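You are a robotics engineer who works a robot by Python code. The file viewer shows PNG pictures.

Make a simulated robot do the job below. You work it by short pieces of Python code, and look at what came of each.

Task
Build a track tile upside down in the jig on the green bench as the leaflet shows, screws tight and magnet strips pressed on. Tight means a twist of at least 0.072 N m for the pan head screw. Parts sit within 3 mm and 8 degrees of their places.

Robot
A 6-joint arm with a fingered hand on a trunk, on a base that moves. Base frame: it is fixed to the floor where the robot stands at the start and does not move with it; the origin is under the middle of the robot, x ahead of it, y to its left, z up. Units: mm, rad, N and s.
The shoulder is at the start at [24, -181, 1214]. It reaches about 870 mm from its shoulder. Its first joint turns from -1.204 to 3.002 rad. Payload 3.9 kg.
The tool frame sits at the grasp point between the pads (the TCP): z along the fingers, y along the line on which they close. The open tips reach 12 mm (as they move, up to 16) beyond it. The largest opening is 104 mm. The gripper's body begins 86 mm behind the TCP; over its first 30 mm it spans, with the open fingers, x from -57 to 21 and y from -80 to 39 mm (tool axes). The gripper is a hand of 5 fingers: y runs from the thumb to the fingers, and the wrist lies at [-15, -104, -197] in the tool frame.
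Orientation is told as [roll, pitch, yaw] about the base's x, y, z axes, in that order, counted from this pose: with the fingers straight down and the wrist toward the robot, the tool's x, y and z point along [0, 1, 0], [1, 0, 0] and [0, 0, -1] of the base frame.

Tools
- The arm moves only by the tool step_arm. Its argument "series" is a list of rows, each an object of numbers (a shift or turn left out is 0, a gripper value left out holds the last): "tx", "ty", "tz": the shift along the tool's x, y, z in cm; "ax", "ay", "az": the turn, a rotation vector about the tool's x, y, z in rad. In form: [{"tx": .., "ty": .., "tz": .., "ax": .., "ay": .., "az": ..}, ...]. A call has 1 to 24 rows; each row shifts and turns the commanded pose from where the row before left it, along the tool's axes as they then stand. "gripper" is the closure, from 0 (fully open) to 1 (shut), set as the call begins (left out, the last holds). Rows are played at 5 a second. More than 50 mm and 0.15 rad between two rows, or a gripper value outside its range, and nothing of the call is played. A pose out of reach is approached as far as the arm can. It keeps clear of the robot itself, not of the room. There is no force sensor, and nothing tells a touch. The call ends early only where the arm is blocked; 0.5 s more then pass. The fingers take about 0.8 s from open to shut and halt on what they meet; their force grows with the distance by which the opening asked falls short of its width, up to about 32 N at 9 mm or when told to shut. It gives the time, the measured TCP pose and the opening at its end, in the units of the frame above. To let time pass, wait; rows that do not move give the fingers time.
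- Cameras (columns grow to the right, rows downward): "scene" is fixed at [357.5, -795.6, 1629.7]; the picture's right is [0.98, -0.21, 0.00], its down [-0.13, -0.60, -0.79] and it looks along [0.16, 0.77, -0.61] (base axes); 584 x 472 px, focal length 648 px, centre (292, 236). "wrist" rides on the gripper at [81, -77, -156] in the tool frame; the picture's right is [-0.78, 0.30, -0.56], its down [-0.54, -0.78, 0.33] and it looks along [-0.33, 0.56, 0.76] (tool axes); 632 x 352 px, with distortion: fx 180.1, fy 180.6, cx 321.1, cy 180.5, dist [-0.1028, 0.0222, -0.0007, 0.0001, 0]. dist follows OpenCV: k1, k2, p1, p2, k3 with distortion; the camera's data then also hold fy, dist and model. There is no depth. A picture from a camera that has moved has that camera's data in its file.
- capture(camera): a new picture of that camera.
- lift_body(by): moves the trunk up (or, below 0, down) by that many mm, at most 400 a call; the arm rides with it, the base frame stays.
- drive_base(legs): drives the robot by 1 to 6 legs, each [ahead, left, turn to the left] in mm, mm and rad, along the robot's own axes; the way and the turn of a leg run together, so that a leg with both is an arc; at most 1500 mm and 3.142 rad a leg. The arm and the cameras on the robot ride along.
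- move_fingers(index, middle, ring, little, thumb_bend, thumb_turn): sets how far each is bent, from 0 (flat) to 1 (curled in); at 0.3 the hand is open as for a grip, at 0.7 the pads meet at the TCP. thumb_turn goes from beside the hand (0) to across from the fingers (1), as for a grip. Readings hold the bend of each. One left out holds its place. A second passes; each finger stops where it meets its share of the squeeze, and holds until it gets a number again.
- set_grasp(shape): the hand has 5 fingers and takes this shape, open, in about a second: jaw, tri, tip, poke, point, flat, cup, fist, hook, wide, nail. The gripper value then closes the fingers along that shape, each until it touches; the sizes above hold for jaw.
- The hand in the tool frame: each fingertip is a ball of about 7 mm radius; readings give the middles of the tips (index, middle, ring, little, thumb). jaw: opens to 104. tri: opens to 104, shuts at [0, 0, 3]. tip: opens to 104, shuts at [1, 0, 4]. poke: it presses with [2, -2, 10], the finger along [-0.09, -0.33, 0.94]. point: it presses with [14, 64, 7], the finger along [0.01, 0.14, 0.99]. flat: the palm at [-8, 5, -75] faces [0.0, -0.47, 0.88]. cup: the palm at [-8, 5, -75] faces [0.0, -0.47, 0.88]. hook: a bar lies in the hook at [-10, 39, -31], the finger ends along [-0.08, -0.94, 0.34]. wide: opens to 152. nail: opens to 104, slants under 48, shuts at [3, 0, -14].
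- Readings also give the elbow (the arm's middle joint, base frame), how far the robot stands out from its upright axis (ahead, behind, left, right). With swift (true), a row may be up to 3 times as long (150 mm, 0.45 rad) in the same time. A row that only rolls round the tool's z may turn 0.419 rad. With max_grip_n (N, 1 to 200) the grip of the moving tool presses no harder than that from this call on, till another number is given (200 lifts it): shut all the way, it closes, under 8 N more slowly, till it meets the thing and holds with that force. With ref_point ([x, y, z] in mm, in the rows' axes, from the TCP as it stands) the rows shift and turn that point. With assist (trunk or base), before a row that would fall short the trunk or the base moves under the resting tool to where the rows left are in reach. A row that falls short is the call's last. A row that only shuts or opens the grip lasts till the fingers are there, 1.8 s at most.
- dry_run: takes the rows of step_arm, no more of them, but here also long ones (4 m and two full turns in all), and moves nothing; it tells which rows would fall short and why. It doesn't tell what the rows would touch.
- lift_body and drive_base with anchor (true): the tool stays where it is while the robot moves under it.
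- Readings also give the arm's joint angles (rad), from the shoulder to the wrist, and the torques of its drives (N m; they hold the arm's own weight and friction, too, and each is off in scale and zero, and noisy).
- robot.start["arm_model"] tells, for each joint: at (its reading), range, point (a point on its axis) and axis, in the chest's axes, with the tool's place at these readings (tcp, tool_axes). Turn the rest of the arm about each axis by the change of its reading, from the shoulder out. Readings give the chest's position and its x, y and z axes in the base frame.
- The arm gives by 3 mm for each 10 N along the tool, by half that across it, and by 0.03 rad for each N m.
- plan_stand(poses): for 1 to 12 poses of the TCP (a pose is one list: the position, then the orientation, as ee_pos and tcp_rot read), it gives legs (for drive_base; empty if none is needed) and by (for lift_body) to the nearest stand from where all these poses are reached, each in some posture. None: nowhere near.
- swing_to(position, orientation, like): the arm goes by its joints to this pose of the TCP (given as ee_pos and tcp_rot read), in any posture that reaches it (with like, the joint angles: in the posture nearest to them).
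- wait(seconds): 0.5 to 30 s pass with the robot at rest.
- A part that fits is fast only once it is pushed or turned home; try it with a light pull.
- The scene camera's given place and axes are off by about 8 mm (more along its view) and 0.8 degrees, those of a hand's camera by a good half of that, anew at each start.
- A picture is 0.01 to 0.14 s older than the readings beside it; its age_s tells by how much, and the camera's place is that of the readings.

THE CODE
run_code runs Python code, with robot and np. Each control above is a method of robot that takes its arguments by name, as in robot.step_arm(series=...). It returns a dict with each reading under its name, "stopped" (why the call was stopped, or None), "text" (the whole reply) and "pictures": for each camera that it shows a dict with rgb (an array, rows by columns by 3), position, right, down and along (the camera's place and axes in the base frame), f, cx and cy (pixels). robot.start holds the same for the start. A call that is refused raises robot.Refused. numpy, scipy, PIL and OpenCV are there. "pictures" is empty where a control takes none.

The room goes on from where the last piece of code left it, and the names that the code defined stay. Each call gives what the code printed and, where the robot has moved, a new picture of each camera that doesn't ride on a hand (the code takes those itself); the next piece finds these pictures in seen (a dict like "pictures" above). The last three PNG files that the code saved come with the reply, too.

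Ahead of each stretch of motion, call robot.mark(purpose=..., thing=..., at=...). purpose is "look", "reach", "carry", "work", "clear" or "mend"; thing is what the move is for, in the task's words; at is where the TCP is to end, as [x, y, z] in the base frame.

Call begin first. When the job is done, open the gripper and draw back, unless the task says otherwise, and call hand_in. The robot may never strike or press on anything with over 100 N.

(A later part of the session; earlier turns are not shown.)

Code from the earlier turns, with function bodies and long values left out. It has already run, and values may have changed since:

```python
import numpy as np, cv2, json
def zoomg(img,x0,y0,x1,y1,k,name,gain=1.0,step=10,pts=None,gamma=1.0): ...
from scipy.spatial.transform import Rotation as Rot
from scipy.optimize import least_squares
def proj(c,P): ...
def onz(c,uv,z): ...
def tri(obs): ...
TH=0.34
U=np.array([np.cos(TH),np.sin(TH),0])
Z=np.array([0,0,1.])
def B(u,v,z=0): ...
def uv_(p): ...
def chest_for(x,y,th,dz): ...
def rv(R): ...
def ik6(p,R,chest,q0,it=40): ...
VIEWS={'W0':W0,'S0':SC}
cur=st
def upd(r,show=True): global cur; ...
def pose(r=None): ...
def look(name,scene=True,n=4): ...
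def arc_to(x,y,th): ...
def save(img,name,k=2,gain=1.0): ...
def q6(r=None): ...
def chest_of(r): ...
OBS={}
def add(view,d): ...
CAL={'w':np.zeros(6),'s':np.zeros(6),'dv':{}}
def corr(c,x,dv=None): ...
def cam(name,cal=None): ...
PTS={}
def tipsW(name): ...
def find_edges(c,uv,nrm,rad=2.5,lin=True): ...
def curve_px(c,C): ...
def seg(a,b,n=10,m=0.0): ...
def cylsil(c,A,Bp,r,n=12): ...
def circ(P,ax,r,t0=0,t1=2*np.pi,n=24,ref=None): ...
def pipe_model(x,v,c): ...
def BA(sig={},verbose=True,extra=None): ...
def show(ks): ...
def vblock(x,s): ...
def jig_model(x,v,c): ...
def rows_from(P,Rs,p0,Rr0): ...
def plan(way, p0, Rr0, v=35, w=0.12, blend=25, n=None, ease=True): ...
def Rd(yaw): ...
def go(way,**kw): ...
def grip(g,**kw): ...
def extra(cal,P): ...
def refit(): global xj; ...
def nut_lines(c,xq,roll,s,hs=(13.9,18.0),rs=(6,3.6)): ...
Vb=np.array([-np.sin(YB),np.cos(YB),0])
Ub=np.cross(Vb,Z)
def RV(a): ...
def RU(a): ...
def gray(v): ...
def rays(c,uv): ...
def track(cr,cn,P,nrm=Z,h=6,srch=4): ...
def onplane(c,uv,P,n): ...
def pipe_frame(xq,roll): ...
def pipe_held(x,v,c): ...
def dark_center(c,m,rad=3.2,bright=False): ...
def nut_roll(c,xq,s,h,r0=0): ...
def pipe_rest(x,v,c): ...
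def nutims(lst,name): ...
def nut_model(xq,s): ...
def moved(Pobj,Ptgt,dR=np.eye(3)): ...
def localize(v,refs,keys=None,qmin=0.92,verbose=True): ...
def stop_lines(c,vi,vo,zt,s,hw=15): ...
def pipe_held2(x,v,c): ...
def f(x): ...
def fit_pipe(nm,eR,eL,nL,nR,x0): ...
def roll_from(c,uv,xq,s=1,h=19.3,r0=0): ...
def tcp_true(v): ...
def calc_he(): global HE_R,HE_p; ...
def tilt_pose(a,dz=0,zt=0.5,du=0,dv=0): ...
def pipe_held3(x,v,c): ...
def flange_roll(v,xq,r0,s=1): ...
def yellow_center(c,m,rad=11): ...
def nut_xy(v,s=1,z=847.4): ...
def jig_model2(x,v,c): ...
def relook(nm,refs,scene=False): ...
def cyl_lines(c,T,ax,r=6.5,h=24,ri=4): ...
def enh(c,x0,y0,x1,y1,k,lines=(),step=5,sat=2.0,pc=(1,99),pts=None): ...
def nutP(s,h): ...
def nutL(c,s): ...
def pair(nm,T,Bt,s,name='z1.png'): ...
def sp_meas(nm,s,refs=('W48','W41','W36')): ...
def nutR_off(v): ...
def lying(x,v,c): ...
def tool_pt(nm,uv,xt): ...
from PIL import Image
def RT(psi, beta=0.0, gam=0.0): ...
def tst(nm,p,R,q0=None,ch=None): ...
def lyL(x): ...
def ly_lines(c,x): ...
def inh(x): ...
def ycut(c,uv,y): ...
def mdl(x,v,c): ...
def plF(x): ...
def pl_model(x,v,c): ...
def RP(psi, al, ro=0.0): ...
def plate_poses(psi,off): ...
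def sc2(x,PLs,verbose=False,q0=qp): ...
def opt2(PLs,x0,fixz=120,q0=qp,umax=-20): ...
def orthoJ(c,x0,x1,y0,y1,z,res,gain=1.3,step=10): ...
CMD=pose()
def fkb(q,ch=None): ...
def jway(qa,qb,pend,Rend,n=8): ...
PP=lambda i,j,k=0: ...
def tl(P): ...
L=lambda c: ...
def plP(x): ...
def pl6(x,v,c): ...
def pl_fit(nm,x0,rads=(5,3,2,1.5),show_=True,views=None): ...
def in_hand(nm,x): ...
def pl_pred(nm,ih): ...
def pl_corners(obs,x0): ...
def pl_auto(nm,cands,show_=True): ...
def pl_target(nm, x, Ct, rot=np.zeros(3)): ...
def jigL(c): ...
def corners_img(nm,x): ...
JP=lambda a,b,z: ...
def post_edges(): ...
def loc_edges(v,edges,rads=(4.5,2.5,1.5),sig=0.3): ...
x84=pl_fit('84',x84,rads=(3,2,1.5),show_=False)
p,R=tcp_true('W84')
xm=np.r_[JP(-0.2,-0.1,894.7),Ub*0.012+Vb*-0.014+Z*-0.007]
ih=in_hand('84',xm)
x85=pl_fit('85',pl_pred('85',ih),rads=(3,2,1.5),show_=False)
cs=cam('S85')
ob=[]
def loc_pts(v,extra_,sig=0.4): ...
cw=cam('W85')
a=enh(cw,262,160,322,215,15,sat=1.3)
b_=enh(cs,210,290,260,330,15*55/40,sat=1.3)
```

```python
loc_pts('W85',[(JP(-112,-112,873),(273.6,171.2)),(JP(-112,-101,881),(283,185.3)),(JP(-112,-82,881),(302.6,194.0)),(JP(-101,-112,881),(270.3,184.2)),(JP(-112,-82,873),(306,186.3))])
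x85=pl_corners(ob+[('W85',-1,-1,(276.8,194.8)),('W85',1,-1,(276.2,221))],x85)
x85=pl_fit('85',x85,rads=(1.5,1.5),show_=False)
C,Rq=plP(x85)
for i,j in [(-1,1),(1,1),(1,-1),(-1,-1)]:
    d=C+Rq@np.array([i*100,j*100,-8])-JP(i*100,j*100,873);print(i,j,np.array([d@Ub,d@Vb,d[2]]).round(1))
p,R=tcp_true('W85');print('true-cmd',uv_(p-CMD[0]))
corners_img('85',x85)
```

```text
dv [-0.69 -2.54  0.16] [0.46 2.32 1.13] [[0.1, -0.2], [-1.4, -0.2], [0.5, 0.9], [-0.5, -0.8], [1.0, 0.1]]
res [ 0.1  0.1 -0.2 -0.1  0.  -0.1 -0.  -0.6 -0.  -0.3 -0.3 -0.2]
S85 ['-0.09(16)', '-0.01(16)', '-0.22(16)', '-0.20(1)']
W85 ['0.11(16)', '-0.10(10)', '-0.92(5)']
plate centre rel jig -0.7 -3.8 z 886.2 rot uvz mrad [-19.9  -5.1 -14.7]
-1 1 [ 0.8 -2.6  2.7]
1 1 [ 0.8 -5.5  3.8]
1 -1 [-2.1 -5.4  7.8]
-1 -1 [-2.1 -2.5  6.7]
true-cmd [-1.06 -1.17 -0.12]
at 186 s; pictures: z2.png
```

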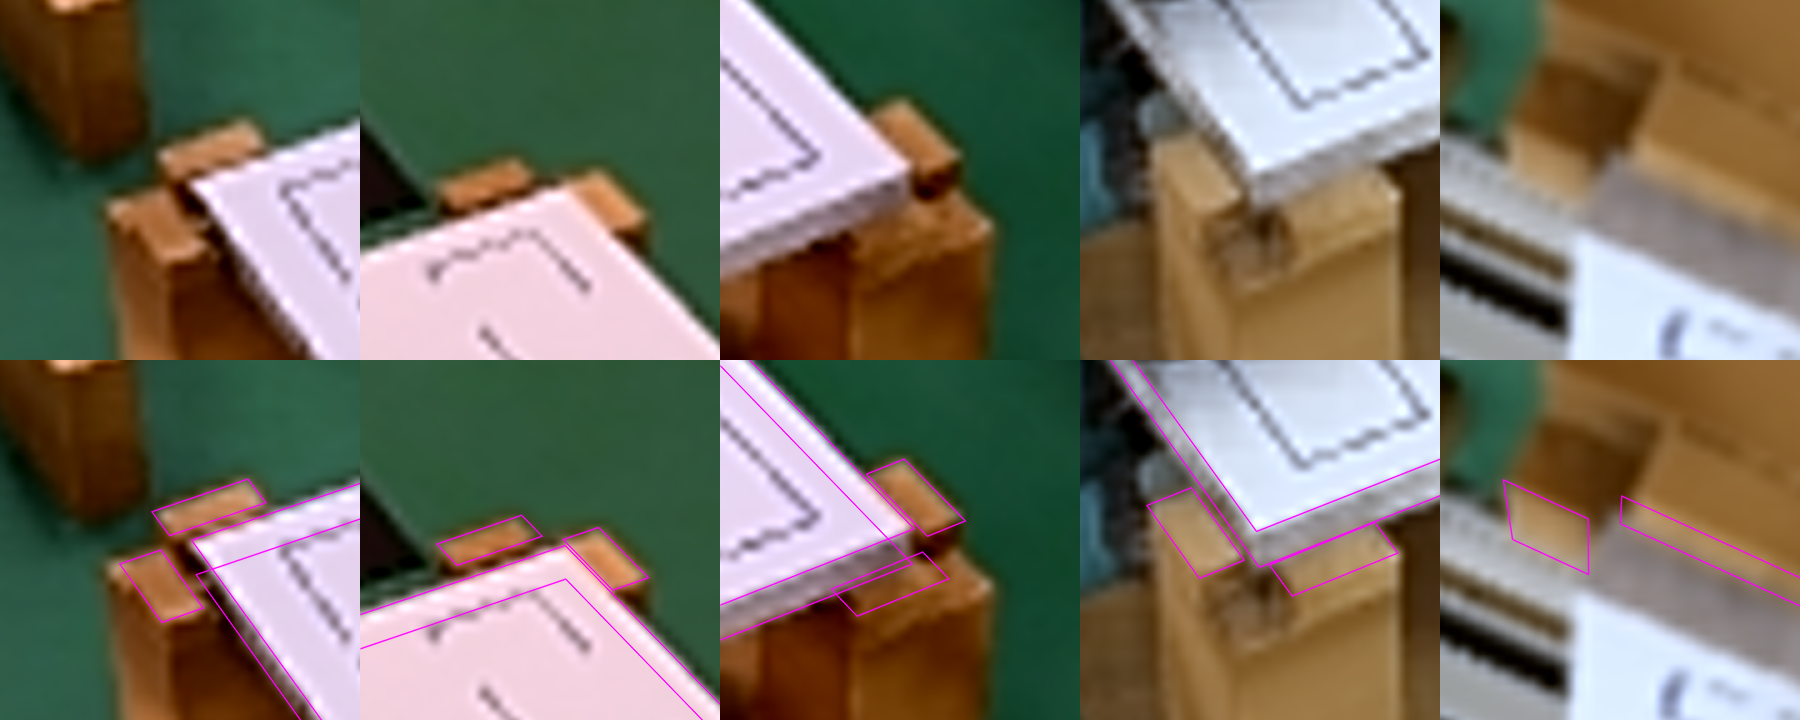

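```python
w=pl_target('85',x85,JP(0,-0.3,886.5),rot=Ub*-0.008)
print(uv_(w[0]-CMD[0]),uv_(rv(w[1]@CMD[1].T)))
ih=in_hand('85',x85)
go([w],n=3)
def pl_meas(nm,prev,x0=None):
    look(nm,n=8);CAL['dv']['W'+nm]=CAL['dv']['W'+prev].copy();cr,cn=cam('W'+prev),cam('W'+nm)
    localize('W'+nm,['W'+prev],verbose=False);CAL['dv']['W'+nm]=CAL['dv']['W'+prev].copy();cn=cam('W'+nm);ex=[]
    for P,nr in [(JP(-112,-112,873),Ub),(JP(-112,-112,811),Ub),(JP(-112,-82,811),Ub),(JP(-112,-82,870),Ub)]:
        uv,q=track(cr,cn,P,nr,h=5,srch=3)
        if q>0.9: ex.append((P,uv))
    loc_pts('W'+nm,ex,0.25)
    x0=pl_pred(nm,ih) if x0 is None else x0
    c=[x0+np.r_[Vb*a+Z*b,0,0,0] for a,b in [(0,0),(-2.5,0),(2.5,0),(0,-2.5),(0,2.5)]]
    x=pl_auto(nm,c,show_=False);C,Rq=plP(x)
    for i,j in [(-1,1),(1,1),(1,-1),(-1,-1)]:
        d=C+Rq@np.array([i*100,j*100,-8])-JP(i*100,j*100,873);print(i,j,np.array([d@Ub,d@Vb,d[2]]).round(1))
    print(cur['fingertips']);corners_img(nm,x);return x
x86=pl_meas('86','85')
```

```text
[1.4  2.56 0.  ] [0.01 0.01 0.01]
t 187.4 stop None pos [431.8, 14.6, 879.9] uv [ 412.  -130.2  879.9] rpy [-2.863, 1.376, 0.323] open 2.7
   q [-0.449, 0.52, 0.0, 1.515, -0.66, -1.302, -1.08] tq [2.52, 15.83, 0.9, 4.65, -2.74, -0.82, 0.26] elbow uv [  81. -309. 1067.]
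   err uvz [ 0.9  0.1 -1. ] rot mrad [ 3.7 -0.8  2.1]
dv [ 0.14 -2.66  0.97] [-1.78  0.7   1.73] [[-0.2, 0.2], [-0.3, -0.1], [0.4, 0.1], [-0.0, -0.2]]
S86 ['-0.02(16)', '-0.12(16)', '-0.10(16)', '1.37(5)']
W86 ['0.06(16)', '-0.29(10)', '-0.07(8)']
plate centre rel jig 1.4 -0.4 z 885.2 rot uvz mrad [ 3.8 21.1  2.6]
-1 1 [ 1.  -0.6  6.7]
1 1 [ 0.9 -0.1  2.5]
1 -1 [ 1.4 -0.1  1.7]
-1 -1 [ 1.5 -0.6  5.9]
[[8.4, 6.7, 3.9], [-12.3, 8.9, 3.0], [-26.4, 9.9, -0.2], [-42.5, 6.9, -11.3], [0.8, -8.5, 1.6]]
at 187 s; pictures: scene, z2.png
```

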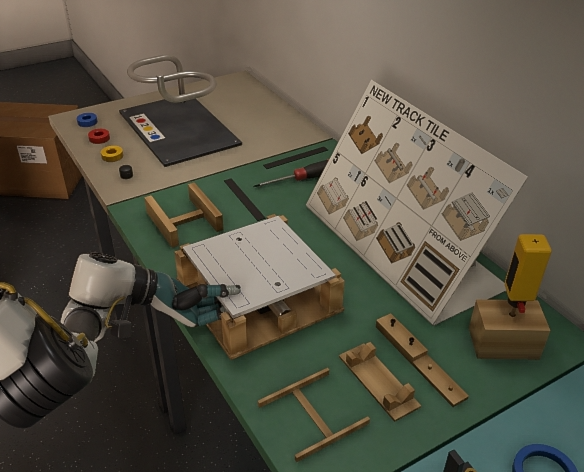

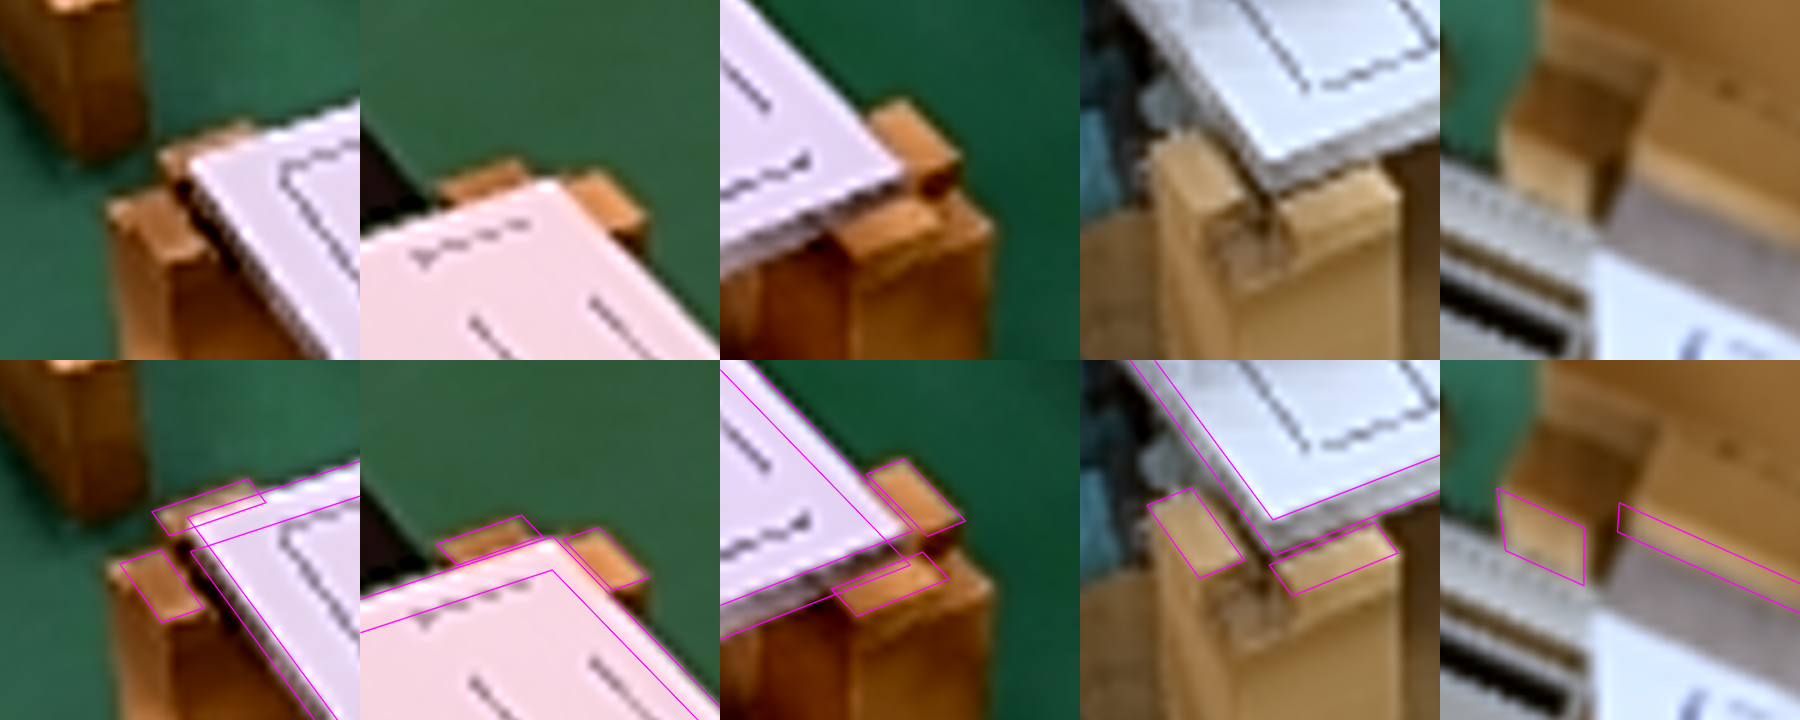

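```python
ih=in_hand('86',x86)
dR=RV(0.0)
go([(CMD[0]+B(-0.8,0.2,-5.6),dR@CMD[1])],n=3)
x87=pl_meas('87','86',np.r_[JP(0.5,-0.3,881.5),0,0,0])
```

```text
t 188.3 stop None pos [431.8, 13.8, 875.5] uv [ 411.7 -131.   875.5] rpy [-2.853, 1.373, 0.33] open 2.8
   q [-0.442, 0.508, 0.0, 1.496, -0.675, -1.29, -1.073] tq [1.53, 13.61, 1.0, 4.24, -2.64, -0.7, 0.28] elbow uv [  76. -304. 1060.]
   err uvz [ 1.4 -0.9  0.2] rot mrad [ 5.6 -3.9 -0.7]
dv [-2.1  -2.88  0.12] [-2.12  3.17  2.57] [[0.3, -0.4], [0.4, -0.4], [-0.3, -0.5], [-0.6, 1.0]]
S87 ['-0.07(16)', '-0.04(16)', '-0.07(13)', '0.25(1)']
W87 ['0.05(16)', '-0.20(10)', '-0.47(2)']
plate centre rel jig -0.5 -0.8 z 881.7 rot uvz mrad [0.3 1.6 2. ]
-1 1 [-0.7 -1.   0.9]
1 1 [-0.7 -0.6  0.6]
1 -1 [-0.3 -0.6  0.5]
-1 -1 [-0.3 -1.   0.9]
[[8.4, 6.7, 3.9], [-9.2, 9.3, 3.0], [-26.1, 10.2, 0.7], [-40.7, 8.6, -11.8], [0.8, -8.5, 1.6]]
at 188 s; pictures: scene, z2.png
```

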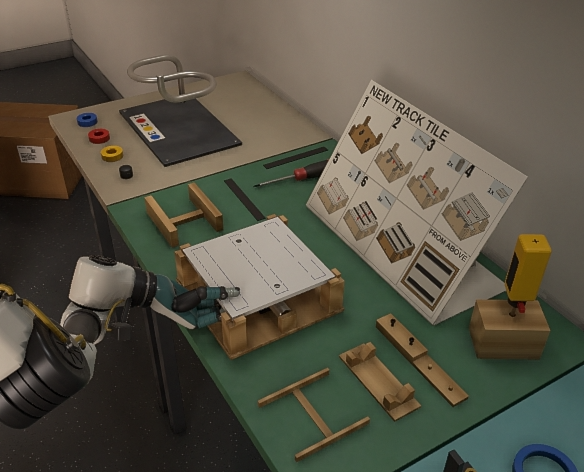

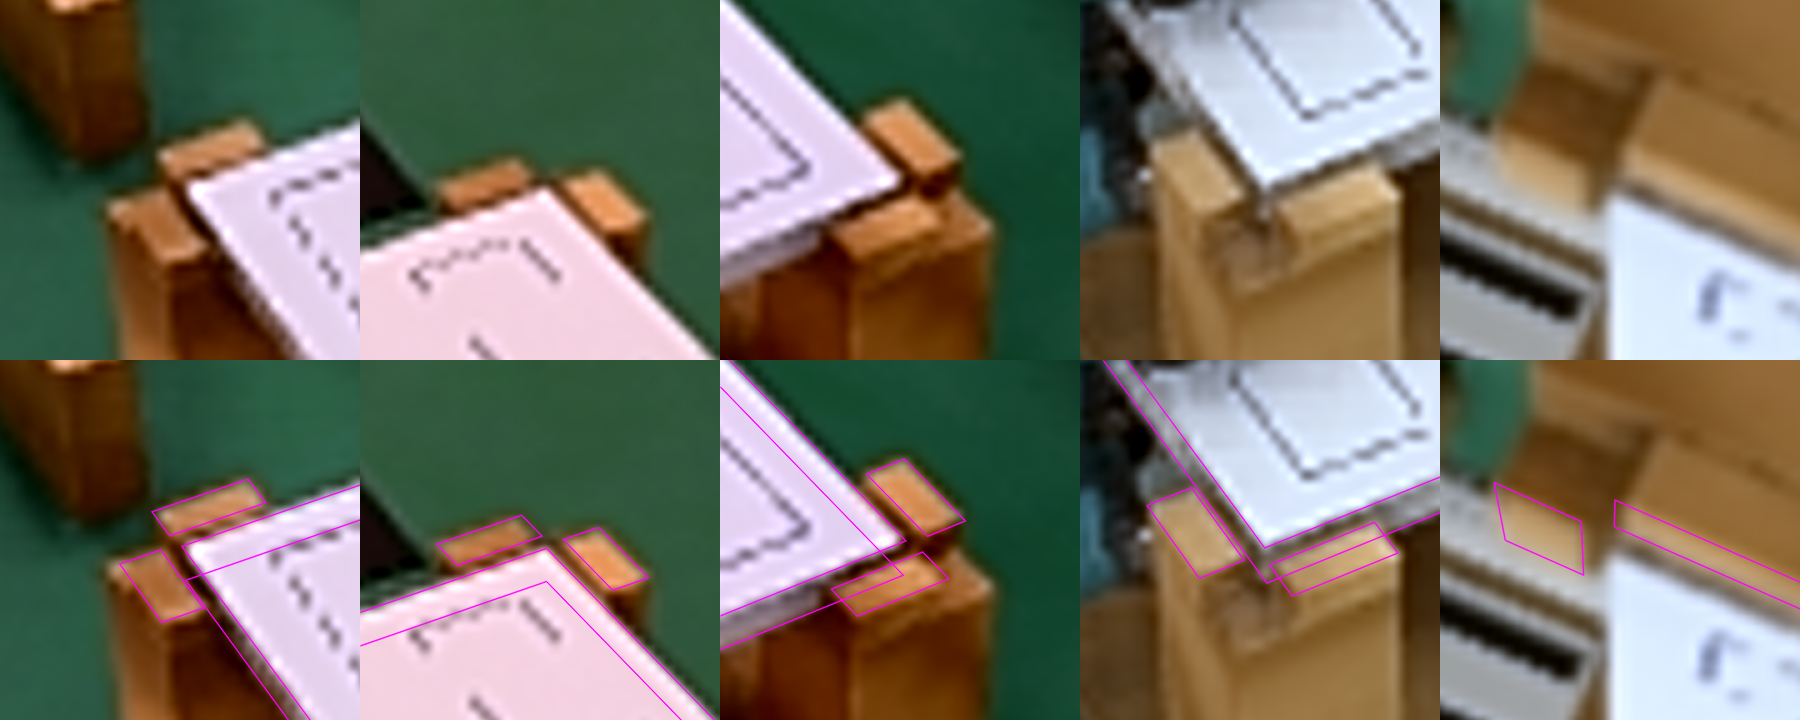

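```python
zk=RP(-20,0)[:,2]
robot.mark(purpose='clear',thing='plate',at=[float(x) for x in CMD[0]-zk*75])
grip(0.76,n=3)
go([(CMD[0]-zk*75+Z*1,CMD[1])],v=20)
x88=pl_meas('88','87',x87)
zoomg(cam('S88'),165,205,355,345,7,'z1.png',gain=1.15,step=10)
save(VIEWS['W88'],'w.png',2,1.1)
```

```text
t 189.7 stop None pos [429.4, 14.8, 875.8] uv [ 409.8 -129.2  875.8] rpy [-2.887, 1.377, 0.299] open 26.0
   q [-0.436, 0.506, 0.0, 1.492, -0.672, -1.292, -1.084] tq [1.07, 12.75, 0.91, 3.44, -1.59, -0.47, 0.13] elbow uv [  79. -307. 1062.]
   tips [[6.2, 19.1, 4.5], [-11.3, 19.4, 4.6], [-27.0, 21.4, 1.2], [-41.6, 22.4, -12.0], [0.8, -20.8, 3.0]] [0.6, 0.6, 0.6, 0.61, 0.6, 1.0]
t 191.3 stop None pos [354.7, 15.1, 876.2] uv [ 339.4 -104.1  876.2] rpy [-2.883, 1.377, 0.303] open 26.0
   q [-0.429, 0.319, 0.0, 1.592, -0.841, -1.37, -1.155] tq [1.62, 8.18, 0.85, 3.99, -1.85, -0.43, 0.12] elbow uv [  23. -296. 1040.]
   err uvz [-0.3  0.4 -0.1] rot mrad [-0.1  0.3  1.8]
dv [-0.06 -2.18 -1.24] [-0.28 -1.6   1.91] [[-0.1, -0.2]]
S88 ['0.05(16)', '-0.01(16)', '0.07(15)', '0.17(3)']
W88 ['-0.02(16)', '0.06(13)', '0.80(5)']
plate centre rel jig -0.4 0.3 z 880.9 rot uvz mrad [ 2.3 -5.3 -1. ]
-1 1 [-0.2  0.4 -0.4]
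1 1 [-0.2  0.2  0.6]
1 -1 [-0.4  0.2  0.2]
-1 -1 [-0.4  0.4 -0.9]
[[6.2, 19.1, 4.5], [-11.3, 19.4, 4.6], [-27.0, 21.4, 1.2], [-41.6, 22.4, -12.0], [0.8, -20.8, 3.0]]
at 191 s; pictures: scene, z2.png, z1.png, w.png
```

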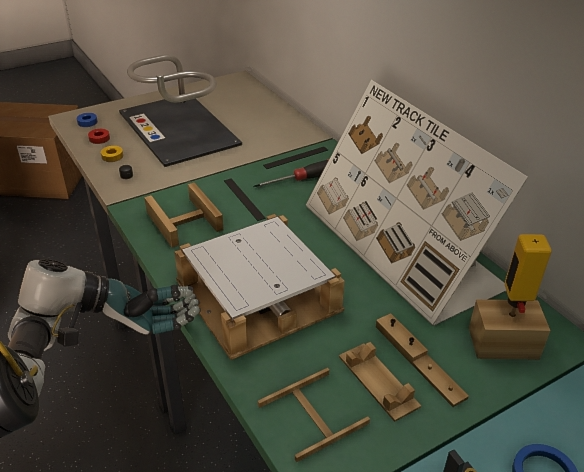

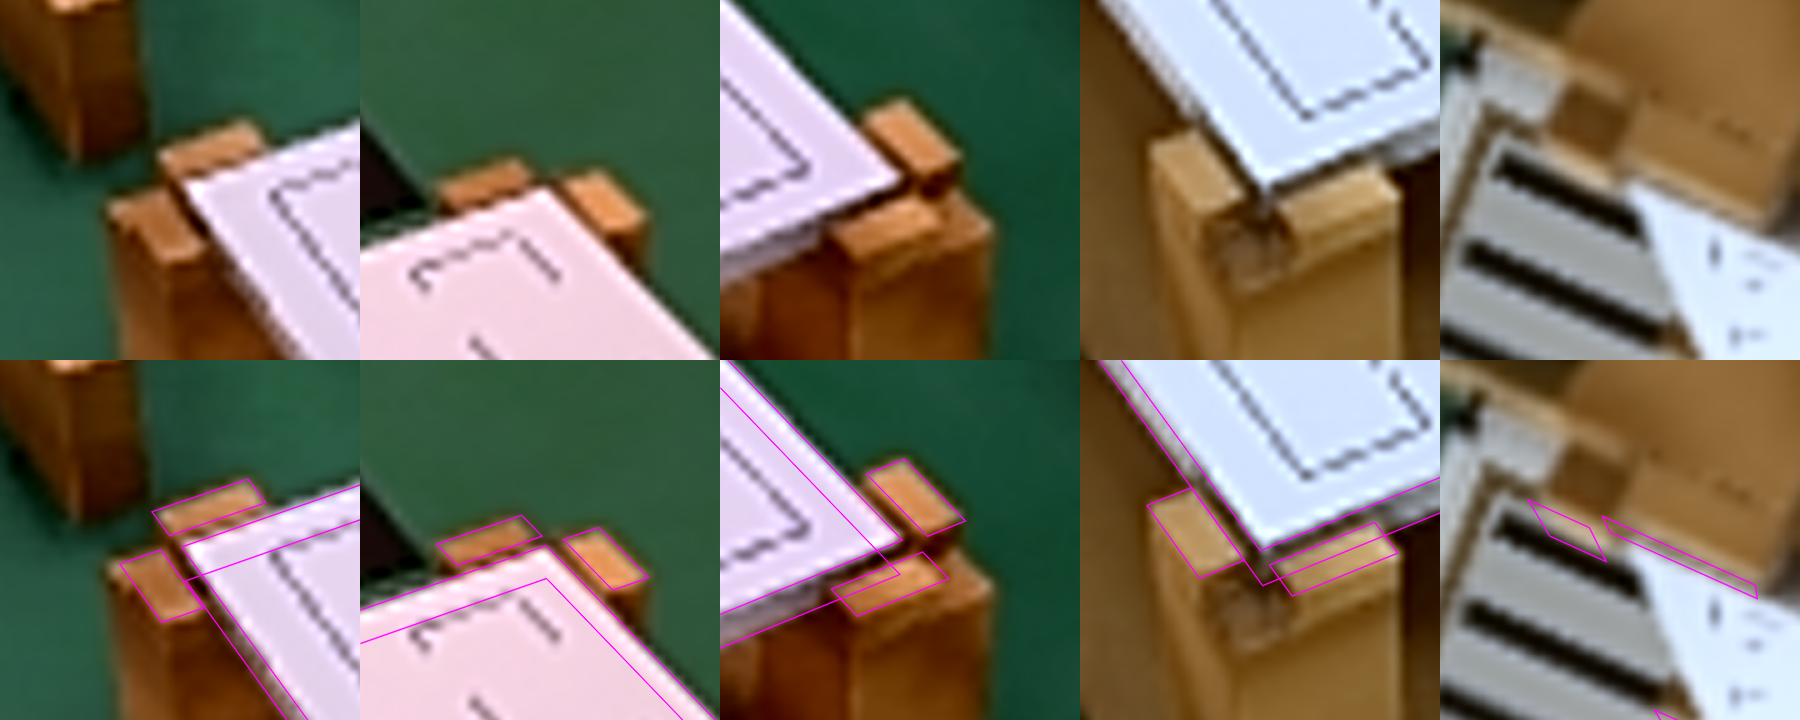

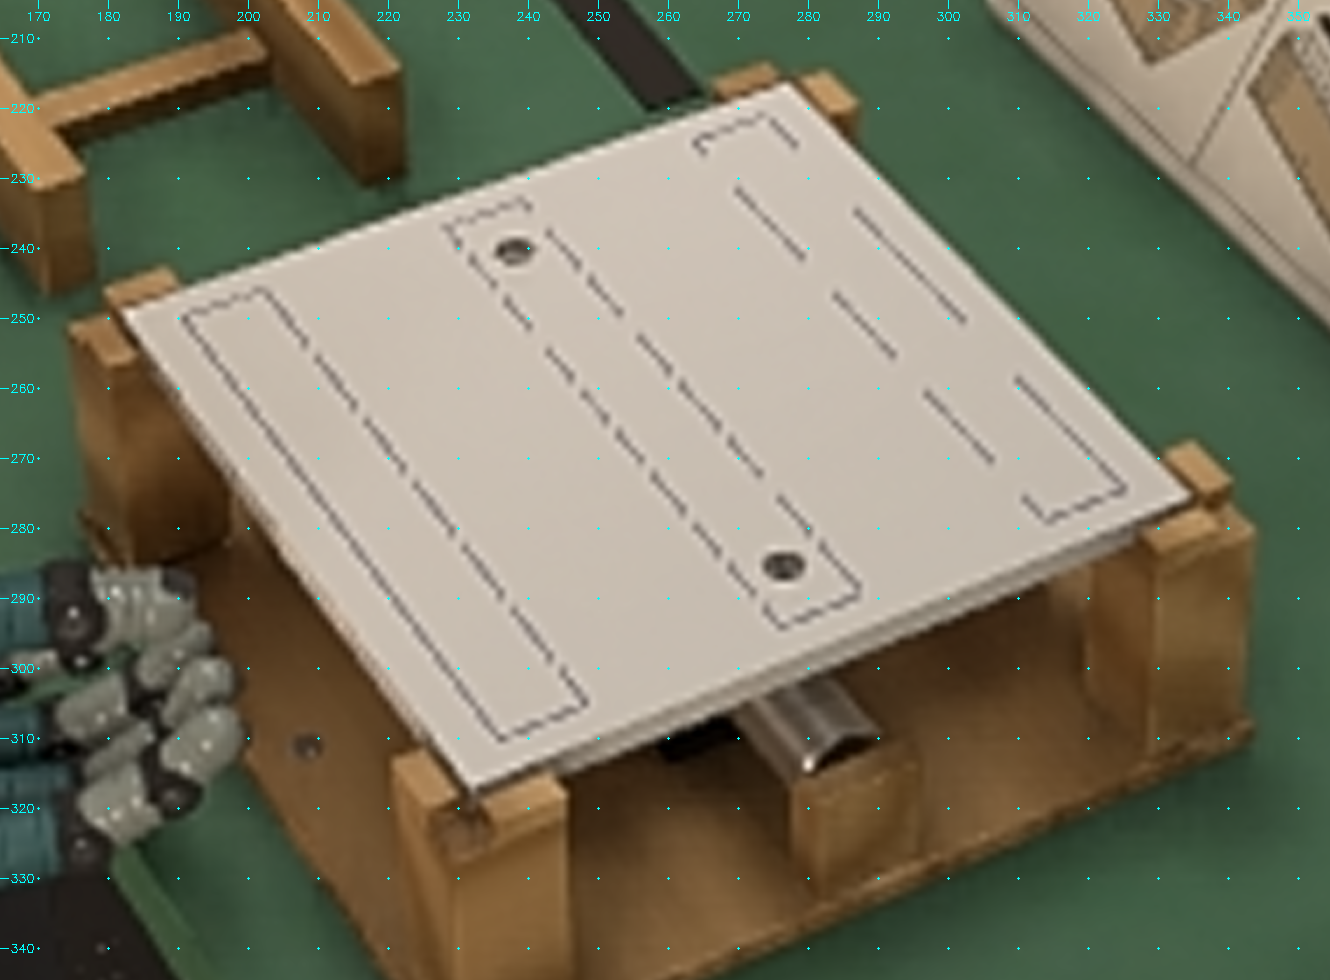

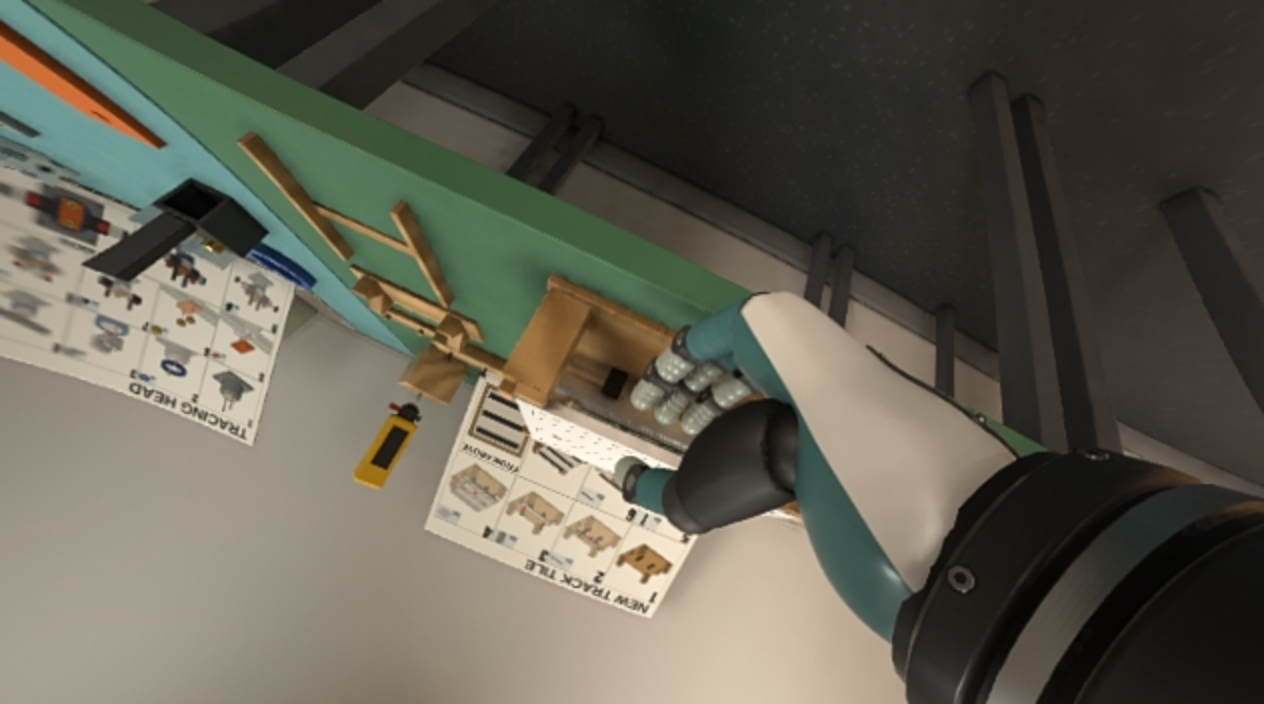

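```python
show(['scrL','scrR','drv','hole','blkFL','blkFR','blkBL'])
ims=[]
for v in ('W54','W55','W56','W63','W58','W60','S88'):
    c=cam(v);m=proj(c,B(790,-390,900))[0].round().astype(int);print(v,m,uv_(c['position']).round())
    ims.append(enh(c,m[0]-35,max(0,m[1]-35),m[0]+35,max(0,m[1]-35)+70,6,sat=1.2,step=10))
Image.fromarray(np.concatenate([np.concatenate(ims[:4],1),np.concatenate(ims[4:]+[ims[0]*0],1)],0)).save('z1.png')
ims=[]
for v in ('W55','W56','W63','W58','S88','W42'):
    c=cam(v);m=proj(c,B(638,-275.5,824))[0].round().astype(int)
    ims.append(enh(c,m[0]-14,m[1]-14,m[0]+14,m[1]+14,15,sat=1.2,step=5,pc=(0.5,99)))
Image.fromarray(np.concatenate([np.concatenate(ims[:3],1),np.concatenate(ims[3:],1)],0)).save('z2.png')
```

```text
scrL [693.3 -46.9 829.5] [ 637.9 -275.5  829.5] [0.46 0.55 0.5 ]
scrR [710.2 -93.7 829.4] [ 638.2 -325.2  829.4] [0.47 0.54 0.49]
drv [ 874.6 -107.8 1027. ] [ 788.6 -393.3 1027. ] [0.63 0.65 0.58]
hole [ 876.1 -105.1  870.9] [ 790.8 -391.2  870.9] [0.67 0.67 0.68]
blkFL [ 817.6 -129.2  870.3] [ 727.6 -394.5  870.3] [0.57 0.61 0.52]
blkFR [ 919.9 -149.9  870.3] [ 817.3 -448.1  870.3] [0.62 0.66 0.53]
blkBL [831.2 -62.  870.3] [ 762.9 -335.6  870.3] [0.59 0.68 0.54]
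W54 [227  73] [ 626. -242. 1047.]
W55 [226  30] [ 625. -244. 1000.]
W56 [227   5] [ 626. -242.  979.]
W63 [480  45] [ 394. -284.  997.]
W58 [443  95] [ 479. -159.  966.]
W60 [358 331] [ 352. -297.  851.]
S88 [515 301] [  82. -860. 1629.]
at 191 s; pictures: z1.png, z2.png
```

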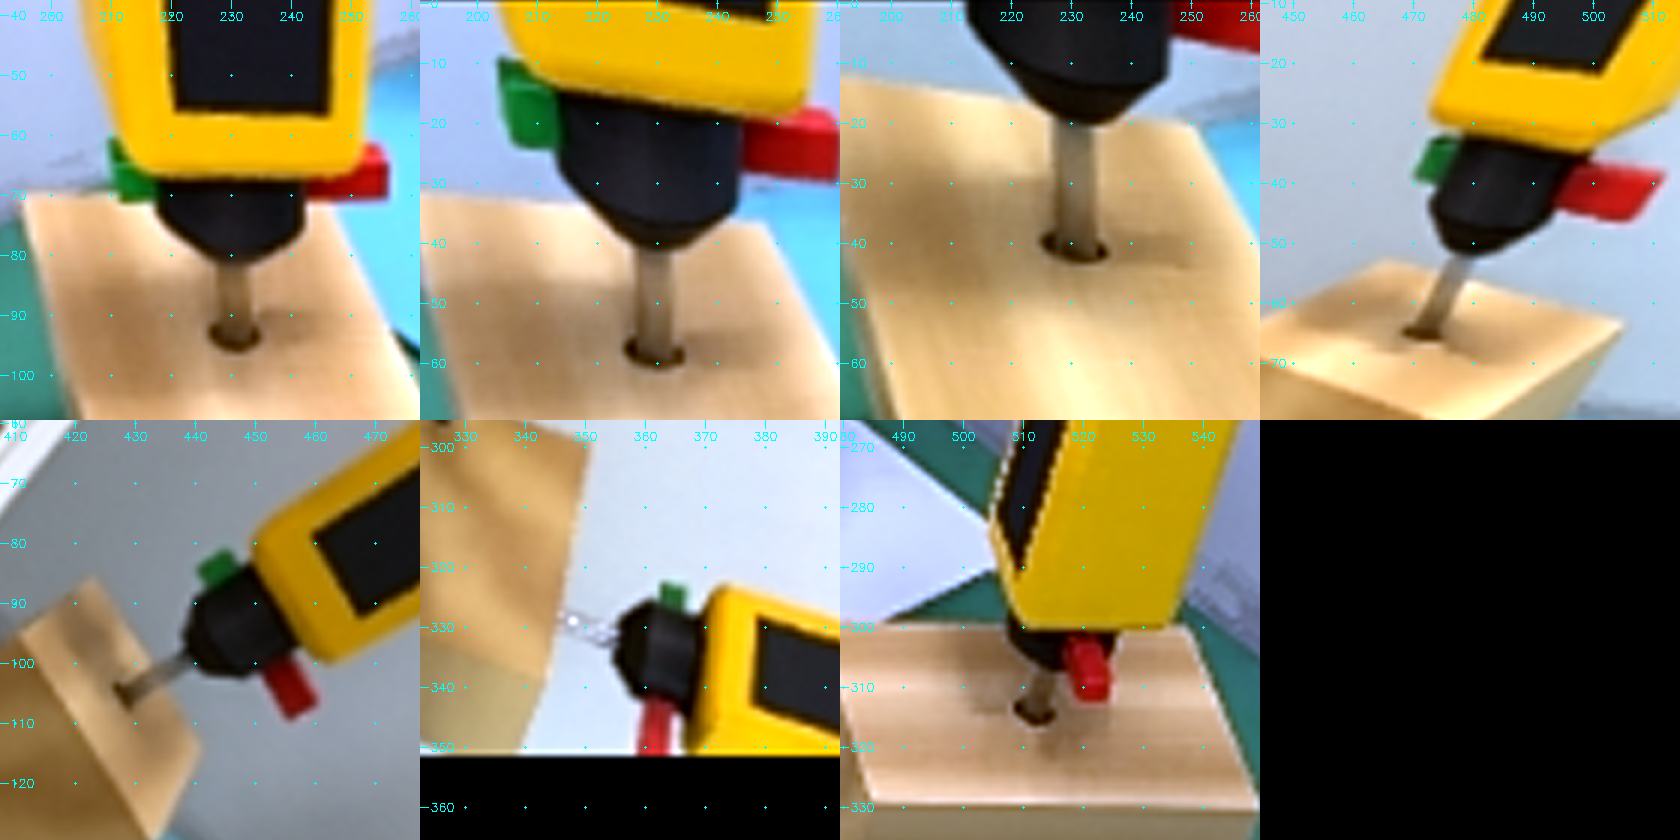

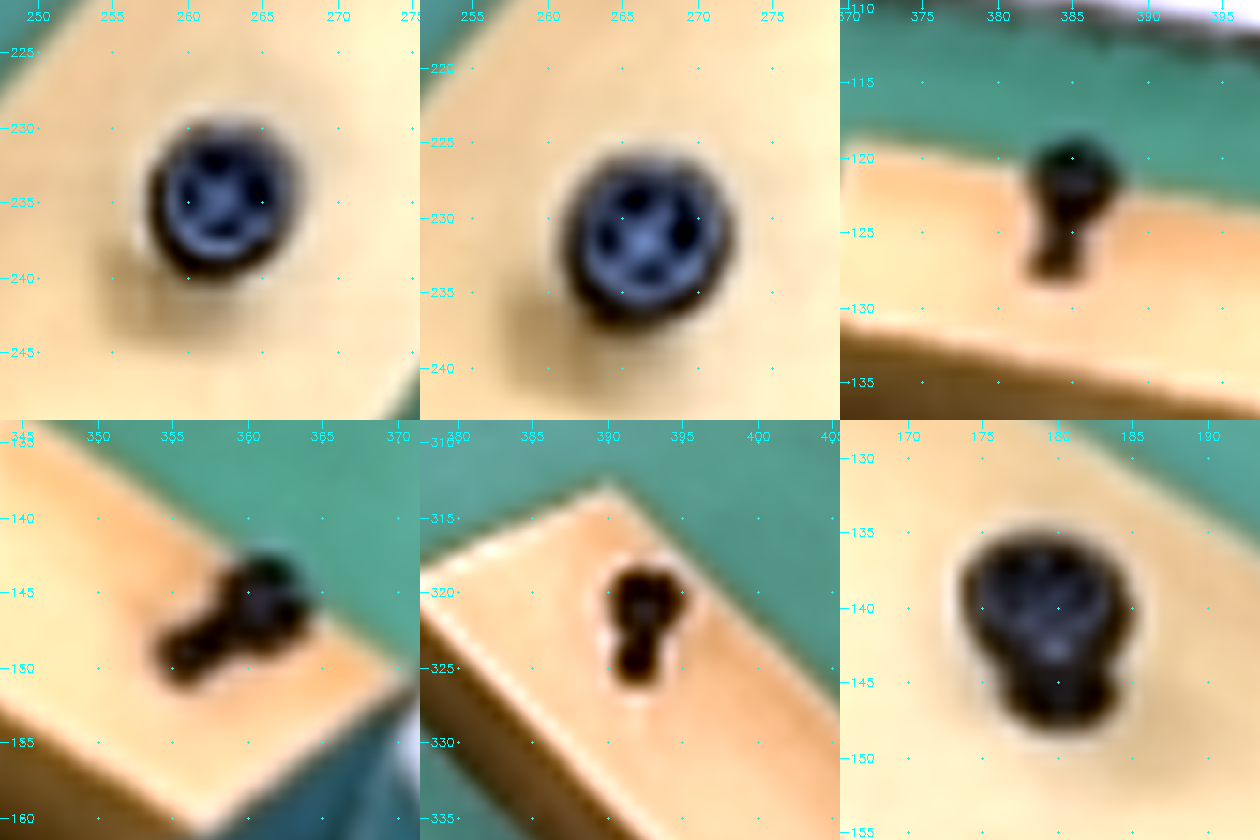

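```python
qd=np.array([0.2,0.2,1.4,-0.3,-1.3,0.9])
def scr_poses(pd):
    return [('scrL',B(638,-275.5,831),RT(0)),('scrR',B(638,-325,831),RT(0)),('holeL',JP(0,71,892),RT(0)),('holeR',JP(0,-71,892),RT(0)),
            ('drv',B(789,-393,995),RT(pd,8)),('drvUp',B(789,-393,1085),RT(pd,8)),('dL',JP(0,71,1070),RT(0,8)),('dR',JP(0,-71,1030),RT(0,8))]
for pd in (-31,59):
    P_=scr_poses(pd)
    for x0 in [(-30,-400,1.0),(-60,-300,0.8)]:
        s,x=opt2(P_,x0,q0=qd,umax=-10);print(pd,round(s,2),x.round(2))
    sc2(x,P_,True,qd)
print(uv_(np.r_[cur['robot x, y, heading'][:2],0]),cur['robot x, y, heading'][2]-TH,cur['stands out'])
```

```text
-31 0.2 [ -24.34 -490.04    1.11  120.  ]
-31 0.2 [ -23.6  -490.77    1.12  120.  ]
   scrL [ 0.32  0.4   1.19 -0.19 -1.15  1.12] e0.0 sv96 elbow [ 311. -504. 1048.] rad 335
   scrR [ 0.17  0.5   1.34 -0.09 -1.17  1.16] e0.0 sv99 elbow [ 316. -560. 1048.] rad 347
   holeL [ 0.93 -0.12  0.47 -0.73 -1.19  1.43] e0.0 sv39 elbow [ 231. -286. 1148.] rad 327
   holeR [ 0.42 -0.03  1.36 -0.61 -1.44  1.11] e0.0 sv105 elbow [ 202. -411. 1036.] rad 239
   drv [ 0.85  0.67  0.68 -0.2  -1.45  1.14] e0.0 sv40 elbow [ 422. -452. 1175.] rad 448
   drvUp [ 0.93  0.72  0.83 -0.2  -1.64  1.03] e0.0 sv47 elbow [ 435. -453. 1198.] rad 460
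   dL [ 1.11 -0.15  0.72 -0.73 -1.64  1.09] e0.0 sv60 elbow [ 234. -257. 1198.] rad 348
   dR [ 0.64 -0.06  1.48 -0.71 -1.81  0.83] e0.0 sv116 elbow [ 221. -352. 1076.] rad 281
59 0.19 [ -43.01 -468.09    1.04  120.  ]
59 0.19 [ -42.28 -468.97    1.04  120.  ]
   scrL [ 0.39  0.37  1.1  -0.2  -1.1   1.04] e0.0 sv92 elbow [ 293. -484. 1053.] rad 336
   scrR [ 0.25  0.46  1.26 -0.1  -1.11  1.06] e0.0 sv98 elbow [ 295. -537. 1049.] rad 345
   holeL [ 0.94 -0.14  0.45 -0.75 -1.16  1.39] e0.0 sv38 elbow [ 219. -278. 1150.] rad 324
   holeR [ 0.44 -0.05  1.35 -0.61 -1.4   1.06] e0.0 sv104 elbow [ 186. -399. 1039.] rad 239
   drv [ 0.61  0.95  0.93  0.98 -1.08 -0.58] e0.0 sv39 elbow [ 421. -562. 1186.] rad 472
   drvUp [ 0.68  1.04  1.07  0.99 -1.25 -0.48] e0.0 sv38 elbow [ 432. -574. 1215.] rad 486
   dL [ 1.11 -0.18  0.71 -0.74 -1.61  1.06] e0.0 sv59 elbow [ 221. -250. 1199.] rad 343
   dR [ 0.65 -0.08  1.47 -0.71 -1.77  0.79] e0.0 sv115 elbow [ 206. -342. 1078.] rad 278
[-223.18 -118.45    0.  ] 1.266 [284.0, 326.0, 284.0, 551.0]
at 191 s; pictures: none, as the robot has not moved
```

```python
P,r=tri([(cam('W88'),np.array([46,133.])),(cam('W54'),np.array([439,132.]))]);print('neighbour bar top',uv_(P),r)
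xb=[-36,-474,1.07,120];b=B(xb[0],xb[1]);chn=chest_for(b[0],b[1],TH+xb[2],120)
print(chest_for(*cur['robot x, y, heading'],120)[0],chest_of(cur)[0])
Rsc=RT(0);Ph=B(634,-280,935)
qb,e=ik6(Ph,Rsc,chn,qd);qa=q6();print(qa,qb,e)
pb,Rb=fkb(qb);pb=pb+(pose()[0]-fkb(qa)[0])
way=jway(qa,qb,pb,Rb,10)
way=[(p+Z*45*np.sin(np.pi*min(1,(i+1)/10))**0.7,R) for i,(p,R) in enumerate(way)];way[-1]=(pb,Rb)
for p,R in way: print(uv_(p).round(),'cam',uv_(p+R@np.array([81,-77,-156.])).round(),'tips',[uv_(p+R@np.array(k)).round() for k in ([6,33,-9],[-43,40,-40],[-58,30,-90],[0,-22,2])])
leg=arc_to(b[0],b[1],TH+xb[2]);print(leg)
x0_,y0_,t0_=cur['robot x, y, heading'];rel=Rot.from_euler('z',-t0_).as_matrix()@(pb-np.array([x0_,y0_,0]))
for t in np.linspace(0,1,6):
    a=leg[2]*t+1e-9;Vm=np.array([[np.sin(a),-(1-np.cos(a))],[1-np.cos(a),np.sin(a)]])/a;d=Rot.from_euler('z',t0_).as_matrix()@np.r_[Vm@np.array(leg[:2])*t,0]+[x0_,y0_,0]
    print('base',uv_(d).round(),'tcp',uv_(d+Rot.from_euler('z',t0_+a).as_matrix()@rel).round())
```

```text
neighbour bar top [ 502.9  -570.11  907.79] [array([ 1.79, -0.28]), array([ 0.9 , -0.48])]
[-168.15 -201.71 1335.  ] [-166.3 -220.4 1337.3]
[-0.43  0.32  1.59 -0.84 -1.37 -1.16] [ 0.34  0.48  1.49 -0.07 -1.44  1.01] 0.011909987349882434
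[349. -86. 893.] cam [ 161. -103.  925.] tips [array([346., -80., 859.]), array([340., -22., 863.]), array([300.,  11., 872.]), array([346., -92., 914.])]
[358. -64. 901.] cam [168. -63. 929.] tips [array([357., -50., 870.]), array([358.,   6., 889.]), array([322.,  41., 906.]), array([353., -75., 920.])]
[364. -39. 907.] cam [176. -17. 936.] tips [array([366., -17., 880.]), array([375.,  31., 913.]), array([344.,  65., 938.]), array([358., -53., 923.])]
[370. -11. 912.] cam [187.  31. 949.] tips [array([376.,  17., 892.]), array([391.,  53., 935.]), array([365.,  85., 968.]), array([362., -27., 924.])]
[376.  21. 917.] cam [200.  80. 967.] tips [array([386.,  51., 904.]), array([406.,  74., 954.]), array([384., 100., 995.]), array([364.,   4., 925.])]
[381.  56. 923.] cam [216. 128. 992.] tips [array([395.,  86., 917.]), array([418.,  93., 970.]), array([ 401.,  112., 1017.]), array([367.,  39., 927.])]
[385.  92. 931.] cam [ 235.  171. 1021.] tips [array([405., 121., 931.]), array([429., 112., 983.]), array([ 416.,  122., 1034.]), array([369.,  77., 932.])]
[390. 130. 941.] cam [ 257.  208. 1054.] tips [array([414., 154., 946.]), array([438., 130., 994.]), array([ 427.,  130., 1046.]), array([372., 118., 939.])]
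[396. 167. 953.] cam [ 282.  238. 1089.] tips [array([424., 185., 961.]), array([ 444.,  148., 1001.]), array([ 436.,  138., 1052.]), array([375., 159., 950.])]
[401. 203. 961.] cam [ 308.  260. 1118.] tips [array([432., 214., 971.]), array([ 448.,  166., 1000.]), array([ 441.,  147., 1049.]), array([380., 198., 958.])]
[-254.12531858917006, -312.0692459133568, -0.19599999999999995]
base [-223. -118.    0.] tcp [401. 203. 961.]
base [-180. -187.    0.] tcp [456. 110. 961.]
base [-140. -256.    0.] tcp [508.  15. 961.]
base [-102. -327.    0.] tcp [555. -82. 961.]
base [ -68. -400.    0.] tcp [ 599. -180.  961.]
base [ -36. -474.    0.] tcp [ 639. -281.  961.]
at 191 s; pictures: none, as the robot has not moved
```

```python
_x,_y,_t=cur['robot x, y, heading'];_Rz=Rot.from_euler('z',-_t).as_matrix();_ch=chest_of(cur);CREL=(_Rz@(_ch[0]-[_x,_y,0]),_Rz@_ch[1]);print(CREL)
def chest_for(x,y,th,dz=120):
    Rz=Rot.from_euler('z',th).as_matrix();return (np.array([x,y,dz-120])+Rz@CREL[0],Rz@CREL[1])
def scr_poses(pd):
    return [('scrL',B(638,-275.5,831),RT(0)),('scrR',B(638,-325,831),RT(0)),('holeL',JP(0,71,892),RT(15)),('holeR',JP(0,-71,892),RT(0)),
            ('drv',B(789,-393,995),RT(pd,8)),('drvUp',B(789,-393,1085),RT(pd,8)),('dL',JP(0,71,1070),RT(10,8)),('dR',JP(0,-71,1030),RT(0,8))]
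for pd in (-31,59):
    P_=scr_poses(pd);s,x=opt2(P_,(-20,-460,1.05),q0=qd,umax=-10);print(pd,round(s,2),x.round(2));sc2(x,P_,True,qd)
```

```text
(array([ -34.44,   -3.39, 1337.3 ]), array([[ 1.,  0.,  0.],
       [-0.,  1., -0.],
       [-0.,  0.,  1.]]))
-31 0.2 [ -10.05 -504.41    1.17  120.  ]
   scrL [ 0.29  0.4   1.14 -0.21 -1.15  1.17] e0.0 sv94 elbow [ 320. -513. 1054.] rad 330
   scrR [ 0.12  0.49  1.31 -0.11 -1.18  1.2 ] e0.0 sv98 elbow [ 327. -570. 1053.] rad 343
   holeL [ 0.85 -0.07  0.53 -0.65 -1.06  1.19] e0.0 sv45 elbow [ 239. -314. 1142.] rad 313
   holeR [ 0.41 -0.02  1.29 -0.61 -1.44  1.18] e0.0 sv103 elbow [ 215. -421. 1047.] rad 240
   drv [ 0.78  0.68  0.68 -0.18 -1.47  1.18] e0.0 sv39 elbow [ 428. -465. 1177.] rad 440
   drvUp [ 0.85  0.74  0.84 -0.18 -1.67  1.08] e0.0 sv47 elbow [ 442. -467. 1200.] rad 453
   dL [ 1.05 -0.12  0.73 -0.68 -1.55  0.98] e0.0 sv60 elbow [ 239. -279. 1199.] rad 336
   dR [ 0.62 -0.04  1.41 -0.7  -1.81  0.9 ] e0.0 sv113 elbow [ 231. -366. 1086.] rad 278
59 0.2 [ -33.92 -480.1     1.08  120.  ]
   scrL [ 0.39  0.36  1.02 -0.23 -1.07  1.08] e0.0 sv87 elbow [ 297. -487. 1063.] rad 331
   scrR [ 0.23  0.45  1.19 -0.13 -1.11  1.09] e0.0 sv96 elbow [ 299. -541. 1055.] rad 339
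   holeL [ 0.88 -0.11  0.47 -0.67 -1.01  1.16] e0.0 sv39 elbow [ 224. -303. 1152.] rad 313
   holeR [ 0.43 -0.04  1.25 -0.61 -1.39  1.12] e0.0 sv101 elbow [ 194. -407. 1051.] rad 239
   drv [ 0.56  0.94  0.92  0.95 -1.06 -0.55] e0.0 sv39 elbow [ 424. -571. 1189.] rad 466
   drvUp [ 0.62  1.03  1.07  0.96 -1.24 -0.45] e0.0 sv39 elbow [ 435. -584. 1217.] rad 481
   dL [ 1.06 -0.16  0.7  -0.69 -1.51  0.94] e0.0 sv58 elbow [ 223. -272. 1205.] rad 331
   dR [ 0.64 -0.07  1.38 -0.7  -1.75  0.85] e0.0 sv111 elbow [ 211. -355. 1091.] rad 275
at 191 s; pictures: none, as the robot has not moved
```

```python
xb=[-16,-490,1.13,120];b=B(xb[0],xb[1]);chn=chest_for(b[0],b[1],TH+xb[2],120)
Ph=B(632,-284,950);qb,e=ik6(Ph,Rsc,chn,qd);qa=q6();pb,Rb=fkb(qb);pb=pb+(pose()[0]-fkb(qa)[0])
way=jway(qa,qb,pb,Rb,10)
way=[(p+(Z*62-U*22)*np.sin(np.pi*min(1,(i+1)/10))**0.6*(1 if i<5 else 0.9),R) for i,(p,R) in enumerate(way)];way[-1]=(pb,Rb)
for p,R in way: print(uv_(p).round(),'tips',[uv_(p+R@np.array(k)).round() for k in ([6,33,-9],[-43,40,-40])])
robot.mark(purpose='reach',thing='first screw',at=[float(x) for x in B(638,-275.5,831)])
go(way,v=40,w=0.148,blend=8)
leg=arc_to(b[0],b[1],TH+xb[2])
upd(robot.drive_base(legs=[leg]));print(cur['robot x, y, heading'],uv_(np.r_[cur['robot x, y, heading'][:2],0]),cur['stands out'])
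CMD=pose()
upd(robot.set_grasp(shape='tip'))
look('89',n=6);localize('W89',['W66','W58','W42','W63'])
save(VIEWS['W89'],'w.png',2,1.1)
```

```text
[338. -89. 904.] tips [array([335., -83., 870.]), array([329., -25., 875.])]
[340. -71. 916.] tips [array([339., -56., 885.]), array([341.,  -1., 904.])]
[342. -49. 924.] tips [array([345., -27., 897.]), array([354.,  21., 929.])]
[345. -23. 929.] tips [array([352.,   4., 908.]), array([367.,  40., 951.])]
[349.   5. 933.] tips [array([360.,  35., 919.]), array([380.,  58., 969.])]
[356.  37. 931.] tips [array([372.,  67., 924.]), array([395.,  74., 977.])]
[362.  71. 936.] tips [array([382.,  98., 936.]), array([406.,  89., 988.])]
[369. 105. 943.] tips [array([394., 129., 947.]), array([417., 105., 995.])]
[379. 140. 949.] tips [array([408., 157., 957.]), array([427., 120., 998.])]
[394. 174. 946.] tips [array([426., 184., 955.]), array([439., 136., 986.])]
t 196.9 stop None pos [313.8, 294.0, 946.8] uv [393.9 172.5 946.8] rpy [0.002, 0.004, 0.477] open 26.0
   q [0.271, 0.501, 0.0, 1.548, -0.073, -1.511, 1.061] tq [11.02, 13.77, 0.77, 4.44, -1.77, 0.38, 0.14] elbow uv [ 134. -110. 1066.]
   err uvz [ 0.  -1.1  0.6] rot mrad [1.5 4.2 1. ]
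t 200.5 stop None pos [699.0, -64.3, 947.8] uv [ 637.5 -293.7  947.8] rpy [0.001, 0.001, 0.339] open 26.0
   q [0.271, 0.496, 0.0, 1.548, -0.086, -1.511, 1.059] tq [11.58, 12.9, 1.01, 4.86, -1.84, 0.37, 0.16] elbow uv [ 337. -538. 1064.]
[152.0, -477.4, 1.464] [ -15.91 -500.76    0.  ] [503.0, 325.0, 284.0, 565.0]
t 201.4 stop None pos [698.2, -62.3, 947.8] uv [ 637.5 -291.6  947.8] rpy [-0.001, -0.002, 0.338] open 92.3
   q [0.271, 0.497, 0.0, 1.546, -0.082, -1.51, 1.059] tq [11.48, 12.35, 0.94, 4.86, -1.84, 0.31, 0.15] elbow uv [ 340. -540. 1064.]
loc W89 18 ['rkFL', 'rkBL'] rms 0.07 dv [-0.05 -1.02 -0.15] [-0.78  0.7   1.19]
at 203 s; pictures: scene, w.png
```

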